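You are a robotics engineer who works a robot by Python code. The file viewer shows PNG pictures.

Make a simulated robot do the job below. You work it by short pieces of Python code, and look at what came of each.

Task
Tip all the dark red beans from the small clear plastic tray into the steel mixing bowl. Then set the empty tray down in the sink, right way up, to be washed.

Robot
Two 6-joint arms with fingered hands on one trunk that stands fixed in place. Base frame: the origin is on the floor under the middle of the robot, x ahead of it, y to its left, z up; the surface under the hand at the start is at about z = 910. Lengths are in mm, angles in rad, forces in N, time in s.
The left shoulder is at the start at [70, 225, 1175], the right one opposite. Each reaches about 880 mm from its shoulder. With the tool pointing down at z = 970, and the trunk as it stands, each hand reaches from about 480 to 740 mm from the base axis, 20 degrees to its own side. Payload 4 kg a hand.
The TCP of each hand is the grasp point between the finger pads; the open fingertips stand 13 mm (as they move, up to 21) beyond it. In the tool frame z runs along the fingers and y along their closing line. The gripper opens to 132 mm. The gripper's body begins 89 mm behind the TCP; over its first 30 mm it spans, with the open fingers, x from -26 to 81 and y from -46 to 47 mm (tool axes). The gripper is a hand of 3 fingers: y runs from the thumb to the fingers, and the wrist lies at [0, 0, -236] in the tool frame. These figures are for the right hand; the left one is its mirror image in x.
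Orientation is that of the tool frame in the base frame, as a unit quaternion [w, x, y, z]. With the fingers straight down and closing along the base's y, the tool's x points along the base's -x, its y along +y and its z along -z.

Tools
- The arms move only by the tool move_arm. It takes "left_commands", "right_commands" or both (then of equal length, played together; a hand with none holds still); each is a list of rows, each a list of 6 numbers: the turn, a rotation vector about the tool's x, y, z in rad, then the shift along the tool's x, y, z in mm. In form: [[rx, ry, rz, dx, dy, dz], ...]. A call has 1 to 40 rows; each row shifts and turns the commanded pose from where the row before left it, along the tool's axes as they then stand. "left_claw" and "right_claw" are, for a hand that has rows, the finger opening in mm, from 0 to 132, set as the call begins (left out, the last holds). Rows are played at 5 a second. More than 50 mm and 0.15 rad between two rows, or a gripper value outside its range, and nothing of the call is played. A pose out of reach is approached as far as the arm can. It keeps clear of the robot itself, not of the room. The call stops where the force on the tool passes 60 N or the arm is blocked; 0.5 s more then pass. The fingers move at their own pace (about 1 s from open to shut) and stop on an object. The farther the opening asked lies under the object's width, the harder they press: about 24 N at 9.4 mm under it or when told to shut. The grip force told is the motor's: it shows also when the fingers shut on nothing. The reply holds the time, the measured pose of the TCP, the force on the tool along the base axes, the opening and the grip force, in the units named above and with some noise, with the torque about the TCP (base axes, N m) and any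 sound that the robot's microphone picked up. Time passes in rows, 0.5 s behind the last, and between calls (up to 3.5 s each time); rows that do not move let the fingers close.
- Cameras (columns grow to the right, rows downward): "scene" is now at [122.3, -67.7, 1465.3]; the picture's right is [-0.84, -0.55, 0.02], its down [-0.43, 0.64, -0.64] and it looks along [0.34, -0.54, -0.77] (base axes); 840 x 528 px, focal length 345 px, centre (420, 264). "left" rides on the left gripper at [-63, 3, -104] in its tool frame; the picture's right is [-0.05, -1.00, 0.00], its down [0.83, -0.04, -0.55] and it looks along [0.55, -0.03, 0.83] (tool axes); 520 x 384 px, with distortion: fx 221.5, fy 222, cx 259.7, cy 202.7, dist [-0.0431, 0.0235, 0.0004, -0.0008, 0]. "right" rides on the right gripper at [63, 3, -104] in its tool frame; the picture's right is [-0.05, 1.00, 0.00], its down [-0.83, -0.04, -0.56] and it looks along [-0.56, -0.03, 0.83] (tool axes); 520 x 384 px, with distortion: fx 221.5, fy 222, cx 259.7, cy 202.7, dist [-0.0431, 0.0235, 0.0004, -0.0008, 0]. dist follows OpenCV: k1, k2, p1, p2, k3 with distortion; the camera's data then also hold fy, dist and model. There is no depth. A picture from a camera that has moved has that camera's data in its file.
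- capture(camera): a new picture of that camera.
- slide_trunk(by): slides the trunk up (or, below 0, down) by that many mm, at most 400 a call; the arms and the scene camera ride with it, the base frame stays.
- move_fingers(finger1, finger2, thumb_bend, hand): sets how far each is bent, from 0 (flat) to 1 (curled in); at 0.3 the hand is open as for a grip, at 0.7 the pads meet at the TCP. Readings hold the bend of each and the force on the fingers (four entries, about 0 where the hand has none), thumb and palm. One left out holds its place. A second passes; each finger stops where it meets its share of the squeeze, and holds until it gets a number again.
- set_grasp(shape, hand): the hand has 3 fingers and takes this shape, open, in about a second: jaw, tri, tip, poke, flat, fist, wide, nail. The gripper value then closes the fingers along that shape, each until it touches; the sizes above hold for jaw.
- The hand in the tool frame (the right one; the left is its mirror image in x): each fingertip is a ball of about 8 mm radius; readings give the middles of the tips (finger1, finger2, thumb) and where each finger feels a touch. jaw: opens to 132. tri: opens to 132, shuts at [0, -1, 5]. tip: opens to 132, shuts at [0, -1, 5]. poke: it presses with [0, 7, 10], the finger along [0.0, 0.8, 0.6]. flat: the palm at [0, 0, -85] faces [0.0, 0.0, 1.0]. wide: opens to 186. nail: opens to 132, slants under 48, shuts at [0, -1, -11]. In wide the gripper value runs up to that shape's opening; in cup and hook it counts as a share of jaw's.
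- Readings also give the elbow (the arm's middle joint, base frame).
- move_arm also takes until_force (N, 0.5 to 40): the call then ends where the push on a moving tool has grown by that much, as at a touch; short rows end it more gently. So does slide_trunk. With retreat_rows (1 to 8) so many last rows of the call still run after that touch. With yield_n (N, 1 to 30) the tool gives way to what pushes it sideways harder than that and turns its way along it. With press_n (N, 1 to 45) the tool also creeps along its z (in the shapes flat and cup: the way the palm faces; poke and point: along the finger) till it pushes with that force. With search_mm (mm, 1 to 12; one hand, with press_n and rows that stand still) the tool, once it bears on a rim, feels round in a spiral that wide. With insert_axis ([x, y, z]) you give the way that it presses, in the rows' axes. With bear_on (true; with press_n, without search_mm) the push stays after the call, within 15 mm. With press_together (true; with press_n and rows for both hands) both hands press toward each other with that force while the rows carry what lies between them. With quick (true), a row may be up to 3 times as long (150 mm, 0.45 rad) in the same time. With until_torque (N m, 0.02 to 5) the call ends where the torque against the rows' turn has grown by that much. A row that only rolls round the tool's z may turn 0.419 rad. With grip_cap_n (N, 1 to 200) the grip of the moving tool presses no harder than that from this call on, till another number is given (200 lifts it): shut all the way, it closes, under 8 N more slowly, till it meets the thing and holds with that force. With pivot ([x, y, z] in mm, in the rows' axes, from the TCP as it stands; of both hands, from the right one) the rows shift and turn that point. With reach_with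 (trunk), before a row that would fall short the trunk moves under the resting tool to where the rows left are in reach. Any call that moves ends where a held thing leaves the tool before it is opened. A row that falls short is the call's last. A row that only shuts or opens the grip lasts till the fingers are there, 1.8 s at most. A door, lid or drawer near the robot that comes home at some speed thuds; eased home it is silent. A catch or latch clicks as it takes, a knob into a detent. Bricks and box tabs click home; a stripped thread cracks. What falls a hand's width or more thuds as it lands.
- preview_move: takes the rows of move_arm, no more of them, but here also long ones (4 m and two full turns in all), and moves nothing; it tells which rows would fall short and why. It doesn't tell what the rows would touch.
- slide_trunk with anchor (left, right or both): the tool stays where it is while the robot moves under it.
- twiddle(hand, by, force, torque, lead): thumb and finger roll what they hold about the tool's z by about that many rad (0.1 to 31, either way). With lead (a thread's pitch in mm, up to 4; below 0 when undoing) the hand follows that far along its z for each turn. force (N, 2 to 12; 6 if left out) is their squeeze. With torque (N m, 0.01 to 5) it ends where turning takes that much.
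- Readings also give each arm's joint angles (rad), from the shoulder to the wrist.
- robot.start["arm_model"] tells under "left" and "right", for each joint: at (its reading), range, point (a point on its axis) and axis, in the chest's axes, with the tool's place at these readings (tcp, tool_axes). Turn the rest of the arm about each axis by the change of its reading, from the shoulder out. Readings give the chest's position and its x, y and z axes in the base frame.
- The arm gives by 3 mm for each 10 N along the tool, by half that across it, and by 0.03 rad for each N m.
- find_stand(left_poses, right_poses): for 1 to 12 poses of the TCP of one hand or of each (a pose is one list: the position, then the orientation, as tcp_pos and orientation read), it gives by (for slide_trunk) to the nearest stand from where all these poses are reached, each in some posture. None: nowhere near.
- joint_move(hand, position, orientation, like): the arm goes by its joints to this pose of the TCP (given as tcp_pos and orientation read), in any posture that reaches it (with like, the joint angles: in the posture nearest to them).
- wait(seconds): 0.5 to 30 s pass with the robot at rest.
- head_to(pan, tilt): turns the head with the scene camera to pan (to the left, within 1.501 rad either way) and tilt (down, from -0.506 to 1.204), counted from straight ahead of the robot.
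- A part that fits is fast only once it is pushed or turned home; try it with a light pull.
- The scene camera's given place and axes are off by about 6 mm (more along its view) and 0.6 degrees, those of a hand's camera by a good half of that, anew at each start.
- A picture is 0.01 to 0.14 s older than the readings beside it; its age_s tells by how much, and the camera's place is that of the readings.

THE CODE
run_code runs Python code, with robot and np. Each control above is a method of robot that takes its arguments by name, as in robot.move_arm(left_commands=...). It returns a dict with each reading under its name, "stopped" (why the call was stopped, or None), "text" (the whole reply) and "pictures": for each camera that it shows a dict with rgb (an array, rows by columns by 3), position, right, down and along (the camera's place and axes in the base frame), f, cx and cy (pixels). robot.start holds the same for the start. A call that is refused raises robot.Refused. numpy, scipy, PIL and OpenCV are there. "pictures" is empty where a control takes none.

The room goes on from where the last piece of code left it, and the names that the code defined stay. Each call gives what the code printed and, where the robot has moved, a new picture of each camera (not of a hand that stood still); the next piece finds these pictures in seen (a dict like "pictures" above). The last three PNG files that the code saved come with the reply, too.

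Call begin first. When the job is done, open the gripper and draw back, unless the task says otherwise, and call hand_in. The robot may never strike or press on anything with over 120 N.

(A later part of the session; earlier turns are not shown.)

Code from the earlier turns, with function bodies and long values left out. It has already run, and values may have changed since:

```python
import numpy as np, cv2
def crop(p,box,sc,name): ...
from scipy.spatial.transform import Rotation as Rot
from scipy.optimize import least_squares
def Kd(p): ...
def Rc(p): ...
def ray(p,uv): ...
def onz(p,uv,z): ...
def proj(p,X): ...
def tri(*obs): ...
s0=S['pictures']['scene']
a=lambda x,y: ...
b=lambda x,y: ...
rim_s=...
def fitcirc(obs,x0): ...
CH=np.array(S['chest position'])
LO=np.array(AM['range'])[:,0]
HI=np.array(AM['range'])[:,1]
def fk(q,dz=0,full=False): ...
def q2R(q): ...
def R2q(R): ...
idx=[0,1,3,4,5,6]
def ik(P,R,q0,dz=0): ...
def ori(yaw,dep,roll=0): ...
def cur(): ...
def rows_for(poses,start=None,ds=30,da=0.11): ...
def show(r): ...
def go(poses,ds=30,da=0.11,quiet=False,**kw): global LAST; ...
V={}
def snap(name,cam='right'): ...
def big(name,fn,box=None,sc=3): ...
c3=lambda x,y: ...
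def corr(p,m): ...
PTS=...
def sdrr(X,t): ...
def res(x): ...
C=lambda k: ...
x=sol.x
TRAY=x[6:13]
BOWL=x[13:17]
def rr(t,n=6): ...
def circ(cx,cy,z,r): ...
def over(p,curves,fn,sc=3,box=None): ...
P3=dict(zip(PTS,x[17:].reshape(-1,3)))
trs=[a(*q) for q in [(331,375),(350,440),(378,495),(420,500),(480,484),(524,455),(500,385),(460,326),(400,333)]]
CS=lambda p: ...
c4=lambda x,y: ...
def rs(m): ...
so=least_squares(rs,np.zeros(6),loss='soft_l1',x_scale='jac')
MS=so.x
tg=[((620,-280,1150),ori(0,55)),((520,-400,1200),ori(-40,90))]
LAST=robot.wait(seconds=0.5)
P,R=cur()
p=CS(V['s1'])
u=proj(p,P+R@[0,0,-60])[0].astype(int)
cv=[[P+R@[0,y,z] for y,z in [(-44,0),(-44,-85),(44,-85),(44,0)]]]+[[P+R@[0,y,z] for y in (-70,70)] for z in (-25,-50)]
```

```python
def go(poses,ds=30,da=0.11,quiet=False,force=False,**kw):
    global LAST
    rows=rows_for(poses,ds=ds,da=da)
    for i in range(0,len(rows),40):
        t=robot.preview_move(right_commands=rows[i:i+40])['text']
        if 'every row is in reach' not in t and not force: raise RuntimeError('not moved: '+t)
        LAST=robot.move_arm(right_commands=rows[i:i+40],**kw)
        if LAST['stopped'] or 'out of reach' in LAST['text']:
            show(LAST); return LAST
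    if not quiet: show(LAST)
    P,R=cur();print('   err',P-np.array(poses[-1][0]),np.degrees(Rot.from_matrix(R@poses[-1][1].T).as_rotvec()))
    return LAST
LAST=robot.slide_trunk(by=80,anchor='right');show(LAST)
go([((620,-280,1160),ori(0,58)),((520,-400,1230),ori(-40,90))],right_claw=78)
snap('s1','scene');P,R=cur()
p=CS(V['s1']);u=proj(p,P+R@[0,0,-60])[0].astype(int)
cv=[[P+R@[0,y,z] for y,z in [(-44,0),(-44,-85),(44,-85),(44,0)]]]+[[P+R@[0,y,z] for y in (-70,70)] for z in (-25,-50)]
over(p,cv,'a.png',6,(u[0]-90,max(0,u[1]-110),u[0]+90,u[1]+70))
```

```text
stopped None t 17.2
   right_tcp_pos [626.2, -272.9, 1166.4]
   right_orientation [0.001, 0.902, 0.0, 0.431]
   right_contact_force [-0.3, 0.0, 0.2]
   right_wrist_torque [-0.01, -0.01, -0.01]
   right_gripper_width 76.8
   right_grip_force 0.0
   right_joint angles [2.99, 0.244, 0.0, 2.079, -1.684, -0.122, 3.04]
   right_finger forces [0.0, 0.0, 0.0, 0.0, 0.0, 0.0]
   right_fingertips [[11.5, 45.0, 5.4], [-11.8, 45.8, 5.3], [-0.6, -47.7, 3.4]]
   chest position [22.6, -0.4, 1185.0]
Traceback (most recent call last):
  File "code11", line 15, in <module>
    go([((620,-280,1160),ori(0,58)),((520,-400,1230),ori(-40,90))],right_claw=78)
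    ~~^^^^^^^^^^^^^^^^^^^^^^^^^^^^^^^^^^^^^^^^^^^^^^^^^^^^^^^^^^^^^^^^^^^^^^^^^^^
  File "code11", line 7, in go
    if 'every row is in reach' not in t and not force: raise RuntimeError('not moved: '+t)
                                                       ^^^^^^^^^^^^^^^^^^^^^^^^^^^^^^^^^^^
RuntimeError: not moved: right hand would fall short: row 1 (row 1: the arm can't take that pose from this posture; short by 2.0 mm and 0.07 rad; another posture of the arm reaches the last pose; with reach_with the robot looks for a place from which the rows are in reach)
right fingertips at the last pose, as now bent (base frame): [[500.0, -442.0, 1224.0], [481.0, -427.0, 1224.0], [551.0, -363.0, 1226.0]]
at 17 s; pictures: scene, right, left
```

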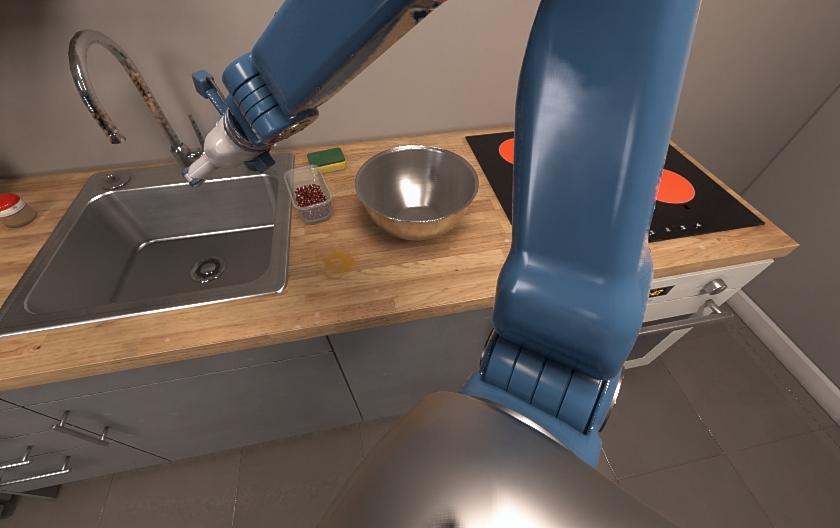

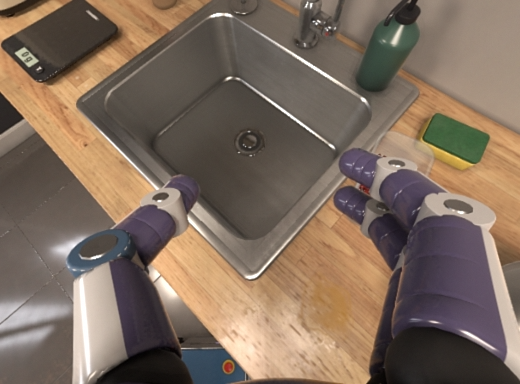

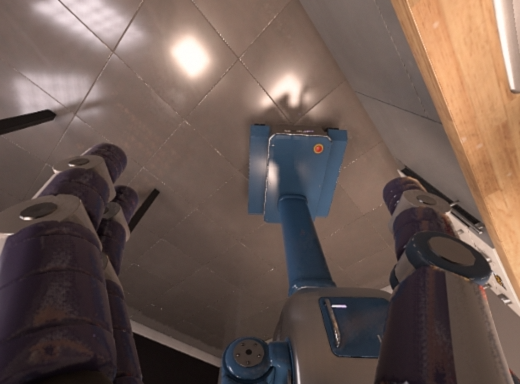

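```python
def qn(): return np.array(LAST['right_joint angles'],float)
def dzn(): return LAST['chest position'][2]-CH[2]
qt,e=ik(np.array([560,-380,1200.]),ori(-30,85),[2.8,.4,0,1.4,-.5,-1.3,2.],dzn());print(qt,e)
q=qn()
path=[fk(q+(qt-q)*s,dzn()) for s in np.linspace(0,1,13)]
for P,R in path: print(P.round(),R[:,2])
print(robot.preview_move(right_commands=rows_for(path[1:]))['text'])
```

```text
[ 2.806  0.358  0.     1.36  -0.378 -1.336  2.029] 3.2322961995365827e-13
[ 626. -271. 1167.] [ 0.778 -0.003 -0.628]
[ 638. -302. 1178.] [ 0.778 -0.108 -0.618]
[ 644. -331. 1187.] [ 0.756 -0.204 -0.622]
[ 645. -358. 1193.] [ 0.713 -0.287 -0.639]
[ 642. -381. 1197.] [ 0.655 -0.351 -0.669]
[ 635. -399. 1197.] [ 0.585 -0.394 -0.709]
[ 625. -411. 1196.] [ 0.508 -0.412 -0.756]
[ 614. -418. 1194.] [ 0.428 -0.406 -0.808]
[ 602. -420. 1192.] [ 0.347 -0.375 -0.86 ]
[ 591. -416. 1191.] [ 0.27  -0.32  -0.908]
[ 580. -408. 1191.] [ 0.198 -0.244 -0.949]
[ 569. -395. 1194.] [ 0.133 -0.15  -0.98 ]
[ 560. -380. 1200.] [ 0.075 -0.044 -0.996]
every row is in reach
right fingertips at the last pose, as now bent (base frame): [[548.0, -425.0, 1196.0], [528.0, -413.0, 1193.0], [585.0, -338.0, 1196.0]]
at 17 s; pictures: scene
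```

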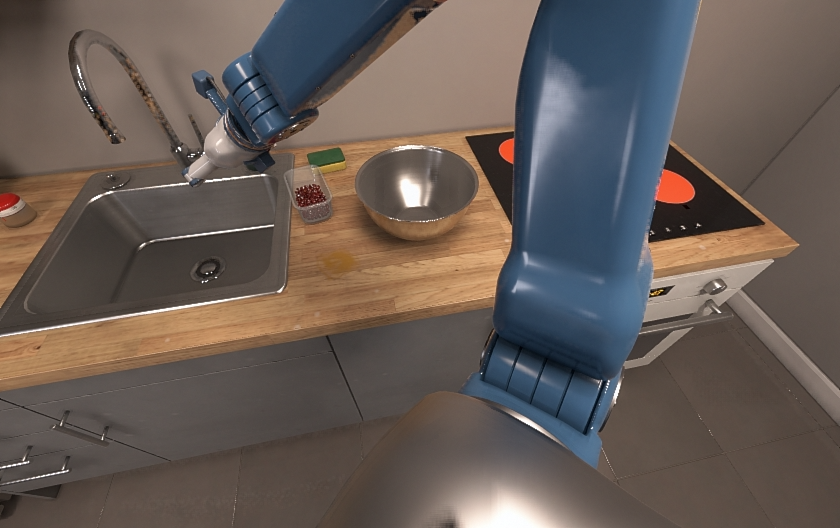

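```python
go(path[1:])
go([((540,-400,1170),ori(-40,90))],quiet=True)
def handview(name,fn):
    snap(name,'scene');P,R=cur()
    p=CS(V[name]);u=proj(p,P+R@[0,0,-100])[0].astype(int)
    cv=[[P+R@[0,y,z] for y,z in [(-44,0),(-44,-85),(44,-85),(44,0)]]]+[[P+R@[0,y,z] for y in (-70,70)] for z in (-25,-50)]
    if fn=='b.png': cv=[[P+R@[y,0,z] for y in (-80,80)] for z in (0,-50,-100,-150,-200,-236)]+[[P+R@[y,0,z] for z in (0,-236)] for y in (-80,-40,0,40,80)]
    over(p,cv,fn,5,(u[0]-110,max(0,u[1]-120),u[0]+110,u[1]+100))
handview('s1','a.png')
go([((540,-400,1150),ori(50,90))],quiet=True)
handview('s2','b.png')
```

```text
stopped None t 20.9
   right_tcp_pos [560.7, -378.8, 1198.0]
   right_orientation [0.011, 0.965, -0.257, 0.047]
   right_contact_force [-1.0, 0.0, 0.7]
   right_wrist_torque [-0.02, -0.02, -0.01]
   right_gripper_width 76.8
   right_grip_force 0.0
   right_joint angles [2.812, 0.353, 0.0, 1.374, -0.377, -1.321, 2.03]
   right_finger forces [0.0, 0.0, 0.0, 0.1, 0.0, 0.0]
   right_fingertips [[11.5, 45.0, 5.4], [-11.8, 45.8, 5.3], [-0.6, -47.7, 3.4]]
   chest position [22.6, -0.5, 1185.0]
   err [ 0.7  1.2 -2. ] [-0.12  -0.545  0.181]
   err [-0.6 -0.1  1.3] [ 0.118  0.323 -0.24 ]
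   err [-0.3 -0.5  1.1] [ 0.048 -0.104  0.311]
at 25 s; pictures: scene, right, a.png, b.png
```

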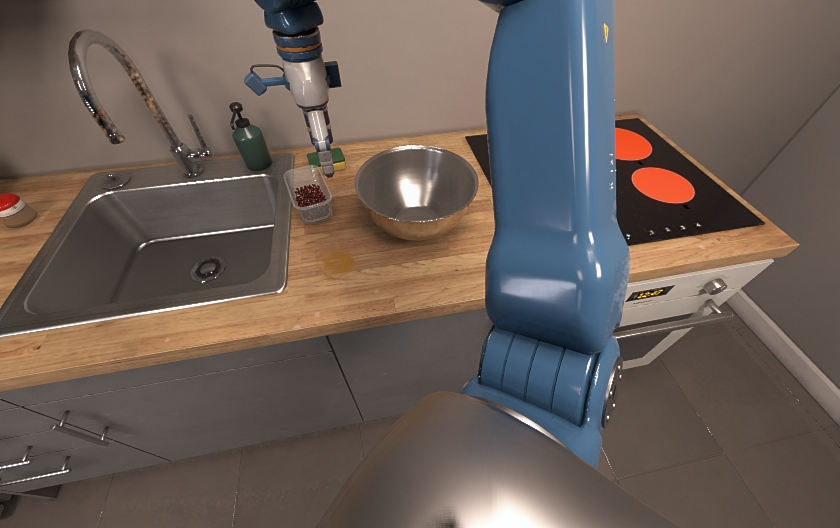

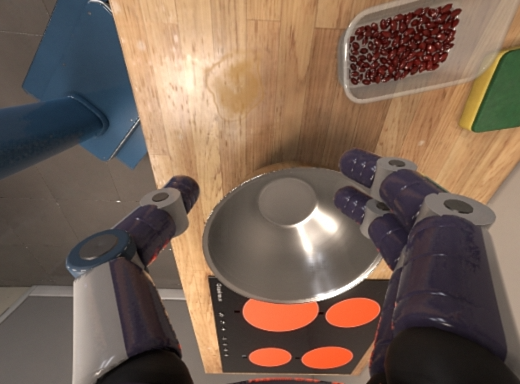

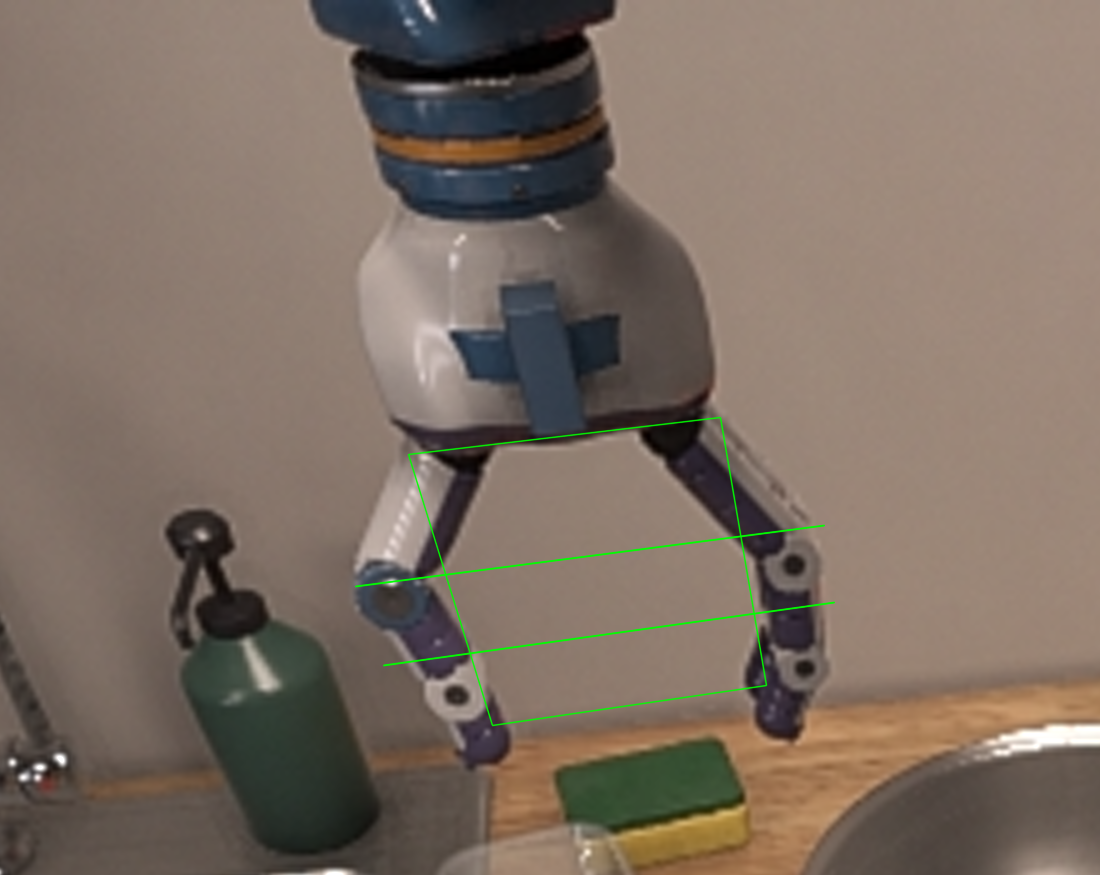

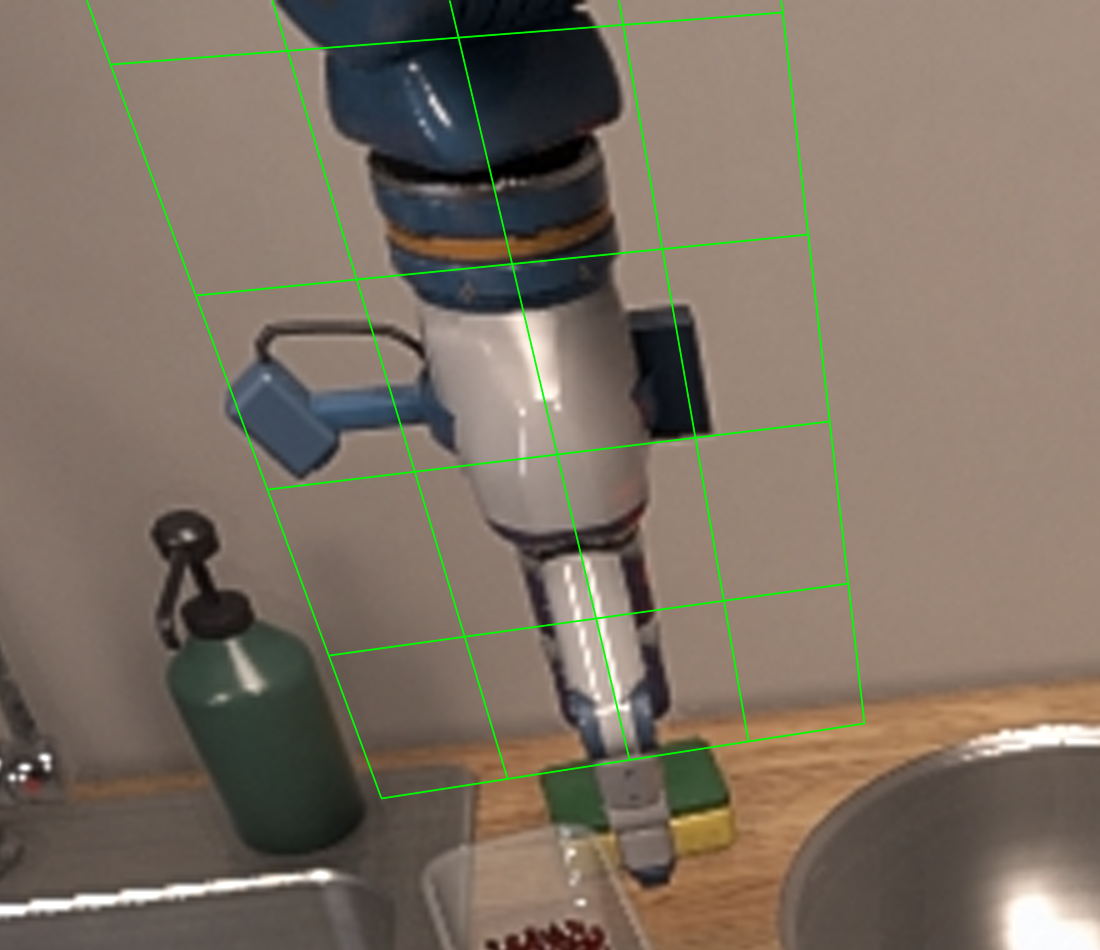

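```python
AL=55; YAW=np.degrees(TRAY[3]); Ld=np.array([np.cos(TRAY[3]),np.sin(TRAY[3]),0])
PG=np.array([TRAY[0],TRAY[1],942.])-8*Ld; RG=ori(YAW,AL)
LIP=RG.T@(TRAY[:3]+80*Ld-PG);print('lip in tool',LIP)
def chain(poses,q,dz):
    Q=[];E=[]
    for P,R in poses:
        q,e=ik(np.array(P,float),R,q,dz);Q.append(q);E.append(e)
    return np.array(Q),np.array(E)
def dense(poses,ds=25,da=.1):
    out=[poses[0]]
    for P1,R1 in poses[1:]:
        P,R=out[-1];P=np.array(P,float);P1=np.array(P1,float);rv=Rot.from_matrix(R.T@R1).as_rotvec()
        n=max(1,int(np.ceil(max(np.linalg.norm(P1-P)/ds,np.linalg.norm(rv)/da))))
        out+=[(P+(P1-P)*s,R@Rot.from_rotvec(rv*s).as_matrix()) for s in np.arange(1,n+1)/n]
    return out
def pourpose(psi,phi,lip):
    R=ori(psi,AL+phi);return (np.array(lip)-R@LIP,R)
for dz in (12,100):
    Q,E=chain(dense([(PG+[0,0,170],RG),(PG,RG)]),[2.7,.45,0,1.5,-.8,-.6,2.2],dz);print('grasp',dz,Q[0],Q[-1],E.max())
    for psi in (-170,-150,-132,-115,-100,10,30,48,65):
        d=np.array([np.cos(np.radians(psi)),np.sin(np.radians(psi)),0])
        ps=[(PG+[0,0,170],RG),(PG+[-60,0,170],ori((psi+YAW)/2,AL))]+[pourpose(psi,ph,np.r_[BOWL[:2],z]+20*d) for ph,z in [(0,1130),(40,1090),(80,1030),(105,1030),(128,1055)]]
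        Q2,E=chain(dense(ps),Q[0],dz)
        print(psi,'err',E.max().round(1),'min',Q2.min(0).round(2),'max',Q2.max(0).round(2),'step',np.abs(np.diff(Q2,axis=0)).max().round(2))
for dz in (12,-50,-100):
    for xx in (790,820,850):
        q,e=ik(np.array([xx,-247,770.]),ori(0,AL),[1.7,0,0,1,0,-.3,1.5],dz);print('sink',dz,xx,q,round(e,1),fk(q,dz,True)[2][[3,5]].round().tolist())
```

```text
lip in tool [87.062 -0.    29.086]
grasp 12 [ 2.553  0.411  0.     1.369 -0.802 -0.633  2.306] [ 2.25   0.433  0.     1.433 -1.234 -0.339  2.787] 2.056860262529277e-11
-170 err 177.9 min [ 1.81  0.18  0.    0.03 -0.9  -2.01  2.31] max [ 2.85  1.57  0.    1.37  0.81 -0.63  3.  ] step 0.76
-150 err 127.8 min [ 1.81  0.21  0.    0.03 -0.91 -2.01  2.31] max [ 2.92  1.57  0.    1.38  0.41 -0.63  3.  ] step 0.59
-132 err 102.6 min [ 1.81  0.25  0.    0.03 -0.93 -2.01  2.31] max [ 2.96  1.57  0.    1.39  0.25 -0.63  3.  ] step 0.8
-115 err 113.1 min [ 2.32  0.27  0.    0.63 -0.95 -2.01  2.31] max [ 2.97  1.41  0.    1.41  0.61 -0.63  3.  ] step 0.22
-100 err 99.3 min [ 2.37  0.29  0.    0.63 -0.97 -2.01  2.31] max [ 2.95  1.35  0.    1.45  0.52 -0.63  3.  ] step 0.16
10 err 122.8 min [ 2.04  0.36  0.    0.87 -1.19 -2.01  0.72] max [ 2.97  1.18  0.    1.72 -0.7  -0.57  2.31] step 0.14
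30 err 83.5 min [ 2.06  0.29  0.    0.89 -1.28 -2.01  0.37] max [ 2.97  1.25  0.    1.64 -0.61 -0.56  2.31] step 0.14
48 err 43.8 min [ 2.11  0.24  0.    0.87 -1.34 -2.01  0.08] max [ 2.97  1.27  0.    1.57 -0.58 -0.56  2.31] step 0.16
65 err 12.7 min [ 2.26  0.19  0.    0.89 -1.45 -1.88 -0.15] max [ 2.97  1.26  0.    1.65 -0.43 -0.56  2.31] step 0.16
grasp 100 [ 2.425  0.438  0.     1.448 -1.017 -0.467  2.535] [ 2.029  0.407  0.     1.335 -1.396 -0.235  3.002] 3.94906336171745
-170 err 181.3 min [ 1.67  0.19  0.    0.03 -1.09 -2.01  2.  ] max [ 2.67  1.57  0.    1.45  1.22 -0.47  3.  ] step 0.74
-150 err 134.5 min [ 1.67  0.2   0.    0.03 -1.1  -2.01  2.48] max [ 2.78  1.57  0.    1.46  0.76 -0.47  3.  ] step 0.79
-132 err 111.7 min [ 1.54  0.26  0.    0.03 -1.11 -2.01  2.53] max [ 2.92  1.57  0.    1.47  0.88 -0.47  3.  ] step 1.28
-115 err 126.0 min [ 1.96  0.3   0.    0.59 -1.13 -2.01  2.53] max [ 2.97  1.54  0.    1.49  0.81 -0.47  3.  ] step 0.31
-100 err 114.3 min [ 2.    0.32  0.    0.55 -1.15 -2.01  2.44] max [ 2.9   1.29  0.    1.51  0.66 -0.47  3.  ] step 0.23
10 err 123.8 min [ 1.84  0.36  0.    0.66 -1.53 -2.01  0.8 ] max [ 2.97  1.35  0.    1.83 -0.73 -0.41  2.53] step 0.18
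30 err 84.9 min [ 1.83  0.28  0.    0.75 -1.26 -2.01  0.35] max [ 2.97  1.42  0.    1.74 -0.75 -0.39  2.53] step 0.18
48 err 44.5 min [ 1.86  0.23  0.    0.95 -1.32 -2.01  0.05] max [ 2.97  1.43  0.    1.64 -0.71 -0.38  2.53] step 0.21
65 err 14.3 min [ 2.04  0.18  0.    0.97 -1.4  -1.82 -0.17] max [ 2.97  1.42  0.    1.69 -0.47 -0.37  2.53] step 0.21
sink 12 790 [ 1.655  0.044  0.     0.886  0.157 -0.142  1.379] 0.0 [[416.0, -237.0, 1175.0], [655.0, -247.0, 964.0]]
sink 12 820 [ 1.509  0.039  0.     0.555  0.077 -0.325  1.469] 0.0 [[412.0, -236.0, 1128.0], [685.0, -247.0, 964.0]]
sink 12 850 [ 1.33   0.036  0.     0.187  0.055 -0.475  1.5  ] 14.5 [[397.0, -235.0, 1072.0], [696.0, -246.0, 962.0]]
sink -50 790 [ 1.831  0.047  0.     1.039  0.101 -0.163  1.428] 0.0 [[412.0, -238.0, 1170.0], [655.0, -247.0, 964.0]]
sink -50 820 [ 1.719  0.042  0.     0.786  0.063 -0.304  1.474] 0.0 [[415.0, -237.0, 1134.0], [685.0, -247.0, 964.0]]
sink -50 850 [ 1.433  0.037  0.     0.187  0.044 -0.616  1.509] 0.4 [[405.0, -235.0, 1042.0], [714.0, -247.0, 964.0]]
sink -100 790 [ 1.953  0.049  0.     1.116  0.055 -0.208  1.47 ] 0.0 [[402.0, -239.0, 1159.0], [655.0, -247.0, 964.0]]
sink -100 820 [ 1.848  0.044  0.     0.884  0.044 -0.335  1.489] 0.0 [[410.0, -237.0, 1125.0], [685.0, -247.0, 964.0]]
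sink -100 850 [ 1.678  0.039  0.     0.524  0.038 -0.524  1.505] 0.0 [[414.0, -236.0, 1071.0], [715.0, -247.0, 964.0]]
at 25 s; pictures: none, as the robot has not moved
```

```python
lipz=lambda ph:np.interp(ph,[0,40,60,80,105,130],[1130,1085,1050,1030,1030,1058])
def pp(psi,ph,off=20):
    d=np.array([np.cos(np.radians(psi)),np.sin(np.radians(psi)),0])
    return pourpose(psi,ph,np.r_[BOWL[:2],lipz(ph)]+off*d)
import time;t0=time.time()
for dz in (12,120):
    print('dz',dz)
    for psi in range(-60,181,15):
        s='%4d '%psi
        for ph in (0,30,60,90,110,130):
            P,R=pp(psi,ph);best=None
            for j7 in (-1.5,1.5):
                q,e=ik(P,R,[2.6,.6,0,1.4,-.8,-1.2,j7],dz)
                mg=np.minimum(q-LO,HI-q)[idx].min()
                sc=mg-e
                if best is None or sc>best[0]: best=(sc,q,e)
            q=best[1]
            s+=('| %.2f %.1f %.1f %4.1f %4.1f %4.1f '%tuple(q[idx])) if best[2]<1 else '|'+' '*29
        print(s)
print(time.time()-t0)
```

```text
dz 12
 -60 |                             |                             | 2.79 0.9 1.2 -0.6 -1.8  2.3 |                             |                             |                             
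 -45 |                             |                             | 2.75 0.9 1.2 -0.6 -1.8  2.1 |                             |                             |                             
 -30 |                             |                             | 2.72 0.9 1.2 -0.7 -1.8  1.8 |                             |                             |                             
 -15 |                             |                             | 2.72 0.8 1.2 -0.8 -1.8  1.6 |                             |                             |                             
   0 |                             |                             | 2.73 0.8 1.3 -0.9 -1.8  1.3 |                             |                             |                             
  15 |                             |                             | 2.76 0.8 1.3 -1.0 -1.7  1.1 |                             |                             |                             
  30 |                             |                             | 2.80 0.8 1.4 -1.1 -1.7  0.9 | 2.30 0.5 1.1 -1.0 -1.9  0.8 |                             |                             
  45 |                             |                             | 2.85 0.8 1.4 -1.2 -1.6  0.7 | 2.44 0.5 1.3 -1.1 -1.7  0.8 | 2.20 0.3 1.2 -1.2 -1.9  0.8 |                             
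  60 |                             |                             | 2.91 0.9 1.5 -1.3 -1.6  0.5 | 2.58 0.5 1.6 -1.3 -1.6  0.8 | 2.37 0.3 1.5 -1.3 -1.7  0.9 | 2.19 0.2 1.4 -1.4 -2.0  0.9 
  75 | 2.60 1.1 0.7 -0.3 -1.8 -0.5 |                             |                             | 2.72 0.6 1.8 -1.5 -1.5  0.7 | 2.52 0.3 1.8 -1.5 -1.6  0.9 | 2.34 0.2 1.8 -1.6 -1.8  1.0 
  90 |                             | 2.83 1.0 1.1 -0.8 -1.6 -0.4 |                             | 2.88 0.7 2.0 -1.7 -1.5  0.7 | 2.67 0.4 2.1 -1.8 -1.6  1.0 | 2.46 0.2 2.1 -1.8 -1.8  1.2 
 105 |                             | 2.70 0.9 1.0 -0.7 -1.6 -0.7 |                             |                             | 2.84 0.7 2.3 -2.2 -1.7  0.9 | 2.57 0.4 2.4 -2.2 -1.9  1.3 
 120 |                             | 2.60 0.8 0.9 -0.6 -1.6 -1.0 |                             |                             |                             |                             
 135 |                             | 2.54 0.8 0.9 -0.6 -1.6 -1.3 |                             |                             |                             |                             
 150 |                             | 2.52 0.8 0.9 -0.6 -1.6 -1.5 |                             |                             |                             |                             
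 165 |                             | 2.53 0.7 0.9 -0.6 -1.5 -1.7 |                             |                             |                             |                             
 180 |                             | 2.57 0.7 1.0 -0.6 -1.5 -1.9 |                             |                             |                             |                             
dz 120
 -60 |                             |                             | 2.68 1.1 1.3 -0.6 -1.5  2.3 |                             |                             |                             
 -45 |                             |                             | 2.63 1.0 1.3 -0.7 -1.6  2.1 |                             |                             |                             
 -30 |                             |                             | 2.60 1.0 1.3 -0.7 -1.6  1.8 |                             |                             |                             
 -15 |                             |                             | 2.59 0.9 1.3 -0.8 -1.6  1.6 |                             |                             |                             
   0 |                             |                             | 2.60 0.9 1.4 -0.9 -1.6  1.4 |                             |                             |                             
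  15 |                             |                             | 2.63 0.9 1.4 -1.0 -1.5  1.2 | 1.96 0.5 0.8 -0.8 -1.9  0.9 |                             |                             
  30 |                             |                             | 2.66 0.9 1.5 -1.1 -1.5  1.0 | 2.11 0.5 1.1 -0.9 -1.7  0.9 |                             |                             
  45 |                             |                             | 2.71 1.0 1.6 -1.3 -1.5  0.9 | 2.25 0.5 1.4 -1.1 -1.6  0.9 | 1.98 0.3 1.1 -1.1 -1.8  0.9 |                             
  60 |                             |                             | 2.77 1.0 1.6 -1.4 -1.4  0.7 | 2.36 0.5 1.6 -1.3 -1.4  0.9 | 2.13 0.3 1.5 -1.3 -1.6  1.0 | 1.93 0.2 1.3 -1.4 -1.9  1.0 
  75 | 2.48 1.2 0.8 -0.3 -1.6 -0.5 |                             | 2.85 1.1 1.7 -1.5 -1.4  0.5 | 2.48 0.6 1.8 -1.6 -1.4  1.0 | 2.25 0.3 1.8 -1.5 -1.5  1.1 | 2.05 0.2 1.7 -1.5 -1.8  1.2 
  90 |                             | 2.79 1.1 1.2 -1.0 -1.4 -0.3 | 2.94 1.2 1.7 -1.7 -1.4  0.3 | 2.60 0.7 2.0 -1.9 -1.4  0.9 | 2.35 0.4 2.0 -1.8 -1.5  1.2 | 2.13 0.2 2.0 -1.7 -1.7  1.4 
 105 |                             | 2.63 1.0 1.1 -0.8 -1.4 -0.7 |                             | 2.80 1.1 2.2 -2.3 -1.5  0.7 | 2.45 0.6 2.3 -2.3 -1.6  1.2 | 2.17 0.3 2.2 -2.1 -1.9  1.6 
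 120 |                             | 2.53 1.0 1.1 -0.7 -1.3 -1.0 |                             |                             |                             |                             
 135 |                             | 2.47 0.9 1.0 -0.6 -1.3 -1.2 |                             |                             |                             |                             
 150 |                             | 2.44 0.8 1.1 -0.6 -1.3 -1.4 |                             |                             |                             |                             
 165 |                             | 2.44 0.8 1.1 -0.6 -1.3 -1.7 |                             |                             |                             |                             
 180 |                             | 2.47 0.8 1.2 -0.7 -1.3 -1.9 |                             |                             |                             |                             
48.08244848251343
at 25 s; pictures: none, as the robot has not moved
```

```python
B=BOWL[:2]
def dv(psi): return np.array([np.cos(np.radians(psi)),np.sin(np.radians(psi))])
PSI=68
KEY=[(PG+[0,0,170],RG),
 (np.array([610,-480,1125.]),ori(-5,AL+15)),
 pourpose(35,32,[585,-495,1105]),
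 pourpose(PSI,42,[520,-500,1090]),
 pourpose(PSI,55,np.r_[B+[15,20],1060]),
 pourpose(PSI,70,np.r_[B-15*dv(PSI),1030]),
 pourpose(PSI,90,np.r_[B-20*dv(PSI),1020]),
 pourpose(PSI,105,np.r_[B-20*dv(PSI),1028]),
 pourpose(PSI,128,np.r_[B-20*dv(PSI),1060])]
D=dense(KEY);Q,E=chain(D,[2.4,.44,0,1.4,-1,-.5,2.5],120)
# clearance of hand and tray to the bowl's shell
def trayloop(z,hl,hw): 
    t=TRAY.copy();t[2]=z;t[4]=hl;t[5]=hw;return rr(t,4)
tp=np.vstack([trayloop(968,80,44),trayloop(940,75,39),trayloop(910,72,36)]);TT=(tp-PG)@RG
HP=np.array([[x_,y_,z_] for x_ in (50,85) for y_ in (-15,20) for z_ in (-98,-138)]+[[x_,y_,z_] for x_ in (-28,28) for y_,z_ in [(-72,-45),(72,-45),(-48,-100),(48,-100),(-48,-130),(48,-130)]]+[[42*np.cos(t),42*np.sin(t),z_] for t in np.arange(8)*np.pi/4 for z_ in (-150,-190,-236)],float)
prof=np.array([[0,912],[55,912],[85,935],[108,975],[120,1010],[124,1033],[129,1033]],float)
prof=np.vstack([np.linspace(prof[i],prof[i+1],15) for i in range(len(prof)-1)])
def clr(P,R,pts):
    X=P+pts@R.T;rz=np.c_[np.linalg.norm(X[:,:2]-B,axis=1),X[:,2]]
    return np.linalg.norm(rz[:,None]-prof[None],axis=2).min()
for (P,R),q,e in zip(D,Q,E): print(P.round(),q[idx].round(2),round(e,1),'tray',round(clr(P,R,TT)),'hand',round(clr(P,R,HP)))
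go([((560,-410,1150),ori(0,88)),((640,-440,1130),ori(YAW,70)),(PG+[0,0,130],RG),(PG+[0,0,60],RG)],right_claw=118)
snap('g0');over(C('g0'),[rr(TRAY),[PG+[0,0,26]-80*Ld,PG+[0,0,26]+90*Ld]],'a.png')
```

```text
[ 702. -459. 1112.] [ 2.39  0.44  1.45 -1.07 -0.43  2.6 ] 0.0 tray 88 hand 110
[ 687. -462. 1114.] [ 2.43  0.5   1.49 -1.   -0.45  2.41] 0.0 tray 77 hand 109
[ 671. -466. 1116.] [ 2.48  0.55  1.51 -0.93 -0.48  2.23] 0.0 tray 68 hand 111
[ 656. -469. 1118.] [ 2.52  0.61  1.52 -0.87 -0.53  2.06] 0.0 tray 65 hand 114
[ 641. -473. 1121.] [ 2.56  0.66  1.53 -0.82 -0.58  1.9 ] 0.0 tray 65 hand 118
[ 625. -476. 1123.] [ 2.59  0.7   1.53 -0.78 -0.65  1.77] 0.0 tray 68 hand 122
[ 610. -480. 1125.] [ 2.63  0.75  1.53 -0.76 -0.72  1.64] 0.0 tray 74 hand 126
[ 598. -488. 1126.] [ 2.64  0.78  1.51 -0.76 -0.78  1.52] 0.0 tray 73 hand 130
[ 586. -496. 1126.] [ 2.66  0.81  1.49 -0.76 -0.85  1.4 ] 0.0 tray 64 hand 129
[ 573. -505. 1127.] [ 2.67  0.84  1.48 -0.76 -0.91  1.29] 0.0 tray 56 hand 129
[ 561. -513. 1127.] [ 2.68  0.87  1.46 -0.77 -0.97  1.19] 0.0 tray 48 hand 131
[ 549. -521. 1128.] [ 2.69  0.89  1.44 -0.78 -1.03  1.08] 0.0 tray 40 hand 136
[ 537. -529. 1128.] [ 2.7   0.91  1.42 -0.8  -1.09  0.99] 0.0 tray 30 hand 141
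[ 525. -538. 1129.] [ 2.71  0.92  1.41 -0.82 -1.15  0.89] 0.0 tray 28 hand 142
[ 513. -546. 1129.] [ 2.72  0.94  1.4  -0.85 -1.2   0.8 ] 0.0 tray 32 hand 142
[ 509. -550. 1129.] [ 2.72  0.94  1.39 -0.86 -1.21  0.72] 0.0 tray 35 hand 143
[ 506. -555. 1129.] [ 2.71  0.94  1.39 -0.88 -1.23  0.64] 0.0 tray 38 hand 142
[ 502. -559. 1129.] [ 2.71  0.94  1.39 -0.9  -1.24  0.57] 0.0 tray 41 hand 142
[ 499. -564. 1129.] [ 2.72  0.94  1.39 -0.93 -1.25  0.5 ] 0.0 tray 46 hand 141
[ 496. -568. 1129.] [ 2.72  0.94  1.4  -0.96 -1.26  0.43] 0.0 tray 50 hand 140
[ 492. -572. 1129.] [ 2.73  0.95  1.41 -0.99 -1.26  0.36] 0.0 tray 54 hand 139
[ 489. -577. 1129.] [ 2.74  0.95  1.42 -1.03 -1.27  0.29] 0.0 tray 59 hand 138
[ 475. -585. 1125.] [ 2.77  0.99  1.48 -1.15 -1.3   0.36] 0.0 tray 65 hand 133
[ 461. -593. 1121.] [ 2.81  1.03  1.54 -1.28 -1.34  0.43] 0.0 tray 71 hand 129
[ 447. -600. 1117.] [ 2.84  1.07  1.6  -1.4  -1.39  0.49] 0.0 tray 68 hand 125
[ 443. -606. 1113.] [ 2.8   1.05  1.63 -1.47 -1.4   0.55] 0.0 tray 58 hand 118
[ 438. -612. 1108.] [ 2.76  1.03  1.65 -1.53 -1.4   0.61] 0.0 tray 48 hand 111
[ 433. -618. 1104.] [ 2.72  1.    1.67 -1.59 -1.41  0.66] 0.0 tray 37 hand 104
[ 435. -613. 1105.] [ 2.65  0.92  1.69 -1.59 -1.4   0.74] 0.0 tray 37 hand 102
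[ 438. -607. 1106.] [ 2.58  0.84  1.71 -1.59 -1.4   0.81] 0.0 tray 38 hand 96
[ 440. -602. 1107.] [ 2.51  0.76  1.71 -1.58 -1.41  0.87] 0.0 tray 39 hand 84
[ 442. -597. 1108.] [ 2.44  0.68  1.71 -1.58 -1.43  0.93] 0.0 tray 40 hand 73
[ 445. -589. 1112.] [ 2.39  0.61  1.71 -1.56 -1.45  0.98] 0.0 tray 43 hand 63
[ 448. -582. 1116.] [ 2.33  0.54  1.7  -1.55 -1.48  1.02] 0.0 tray 47 hand 55
[ 451. -575. 1120.] [ 2.28  0.48  1.68 -1.54 -1.53  1.05] 0.0 tray 51 hand 47
[ 453. -568. 1125.] [ 2.23  0.43  1.66 -1.53 -1.57  1.08] 0.0 tray 57 hand 41
[ 456. -561. 1130.] [ 2.18  0.38  1.64 -1.53 -1.62  1.1 ] 0.0 tray 64 hand 37
[ 459. -555. 1135.] [ 2.14  0.34  1.62 -1.52 -1.67  1.11] 0.0 tray 73 hand 33
[ 462. -548. 1140.] [ 2.1   0.31  1.6  -1.53 -1.73  1.12] 0.0 tray 82 hand 29
[ 464. -541. 1145.] [ 2.05  0.29  1.57 -1.53 -1.79  1.13] 0.0 tray 89 hand 27
stopped None t 30.2
   right_tcp_pos [701.0, -460.2, 1000.7]
   right_orientation [0.081, 0.92, -0.254, 0.286]
   right_contact_force [-1.2, 0.0, 0.8]
   right_wrist_torque [-0.01, 0.0, -0.01]
   right_gripper_width 118.7
   right_grip_force 0.1
   right_joint angles [2.375, 0.433, 0.0, 1.44, -1.045, -0.438, 2.576]
   right_finger forces [0.0, 0.1, 0.0, 0.0, 0.1, 0.0]
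   right_fingertips [[12.3, 67.1, 5.6], [-12.3, 67.2, 6.2], [-0.5, -68.0, 3.9]]
   chest position [22.5, -0.4, 1185.0]
   err [-0.936 -1.672 -1.3  ] [ 0.022  0.456 -0.181]
at 30 s; pictures: scene, right, a.png
```

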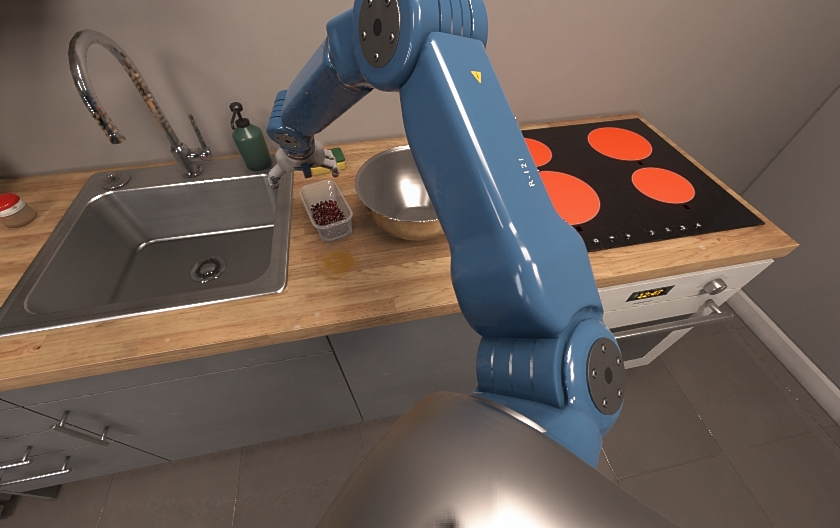

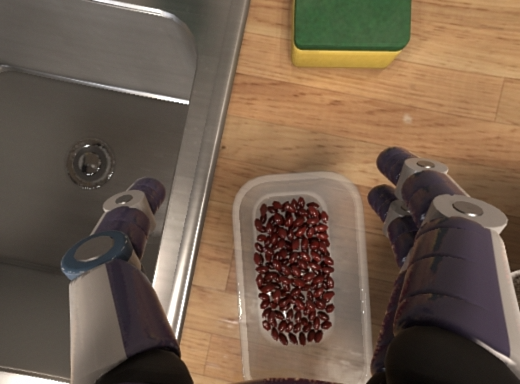

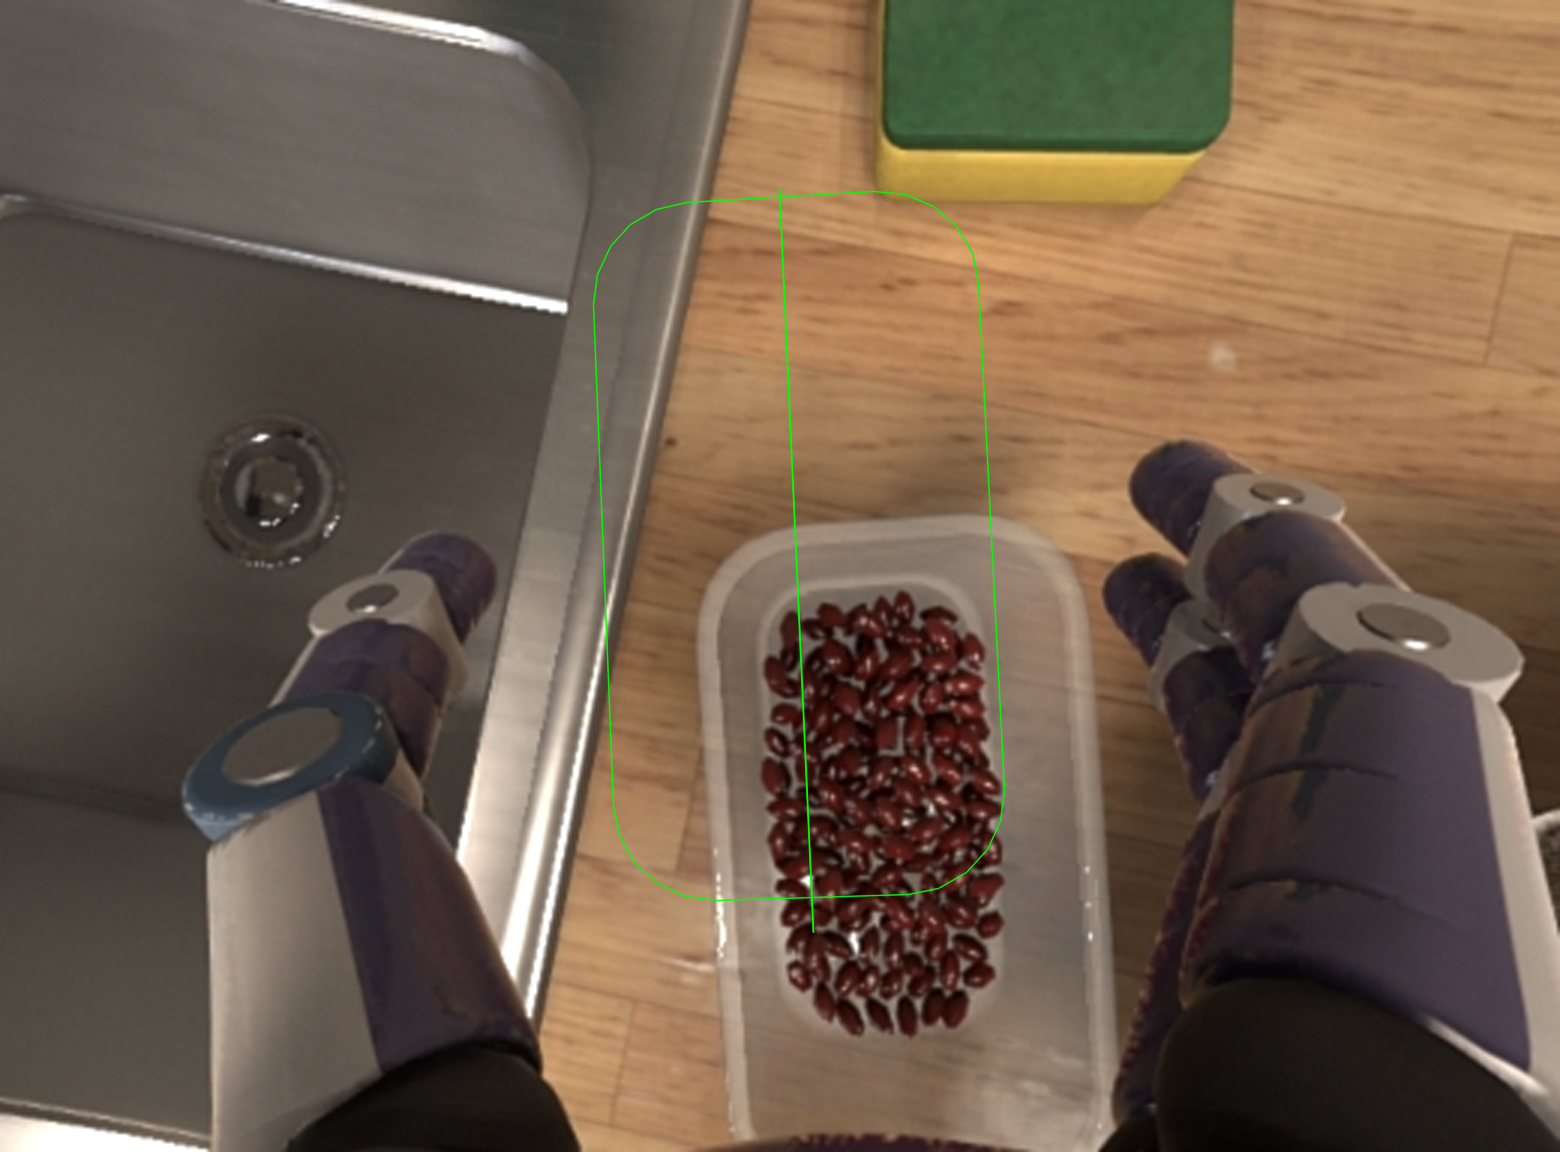

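```python
print([l for l in LAST['text'].split('\n') if not l.startswith(('left_','right_'))])
LAST=robot.wait(seconds=2)
print([l for l in LAST['text'].split('\n') if not l.startswith(('left_','right_'))])
snap('g1')
uvs=[c3(*q) for q in [(698,640),(706,800),(718,960),(730,1110),(850,518),(960,514),(1088,620),(1100,800),(1113,1000),(730,560),(1050,538)]]
def fit_tray(obs,t0):
    def f(v):
        t=t0.copy();t[[0,1,3]]=v
        return [sdrr(onz(p,uv,t[2]),t) for p,u in obs for uv in u]
    r=least_squares(f,t0[[0,1,3]]);t=t0.copy();t[[0,1,3]]=r.x;return t,r.fun
t0=TRAY.copy();t0[:2]=[635,-445]
T2,e=fit_tray([(C('g0'),uvs)],t0);print(T2,np.degrees(T2[3]),e,T2[:2]-TRAY[:2])
go([(PG+[0,0,110],RG),(np.r_[T2[:2],1075]-10*Ld,ori(YAW,60))])
snap('g2');over(C('g2'),[rr(T2),circ(*BOWL)],'a.png')
snap('s3','scene');over(CS(V['s3']),[rr(T2),circ(*BOWL)],'b.png',4,(200,80,500,300))
```

```text
['time: 30.2', "right joints allow a turn about the tool's z of: [0.524, -5.411]", 'trunk travel left (down, up): [-720.0, 120.0]', 'chest position: [22.5, -0.4, 1185.0]', 'chest axes: [[0.9998, 0.0, -0.0192], [0.0, 1.0, 0.0], [0.0192, 0.0, 0.9998]]', 'head pan, tilt: [-0.991, 0.869]']
['time: 32.2', 'trunk travel left (down, up): [-720.0, 120.0]', 'chest position: [22.5, -0.4, 1185.0]', 'chest axes: [[0.9998, 0.0, -0.0192], [0.0, 1.0, 0.0], [0.0192, 0.0, 0.9998]]', 'head pan, tilt: [-0.991, 0.869]']
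[ 632.285 -442.794  968.111   -0.514   79.993   44.203   22.517] -29.47425427330314 [-0.245  0.357  0.107 -0.308  1.09   0.29  -0.245 -0.255 -0.129 -1.346
 -0.495] [-76.526  19.824]
stopped None t 33.7
   right_tcp_pos [622.4, -437.1, 1075.7]
   right_orientation [0.07, 0.931, -0.255, 0.253]
   right_contact_force [-1.1, -0.8, -0.2]
   right_wrist_torque [0.02, 0.0, 0.02]
   right_gripper_width 118.7
   right_grip_force 0.1
   right_joint angles [2.724, 0.513, 0.0, 1.716, -1.077, -0.632, 2.559]
   right_finger forces [0.1, 0.1, 0.0, 0.0, 0.0, 0.1]
   right_fingertips [[12.3, 67.1, 5.6], [-12.3, 67.2, 6.2], [-0.5, -68.0, 3.9]]
   chest position [22.0, -0.7, 1184.7]
   err [-1.292  0.581  0.7  ] [-0.282 -0.329  0.1  ]
at 34 s; pictures: scene, right, a.png, b.png
```

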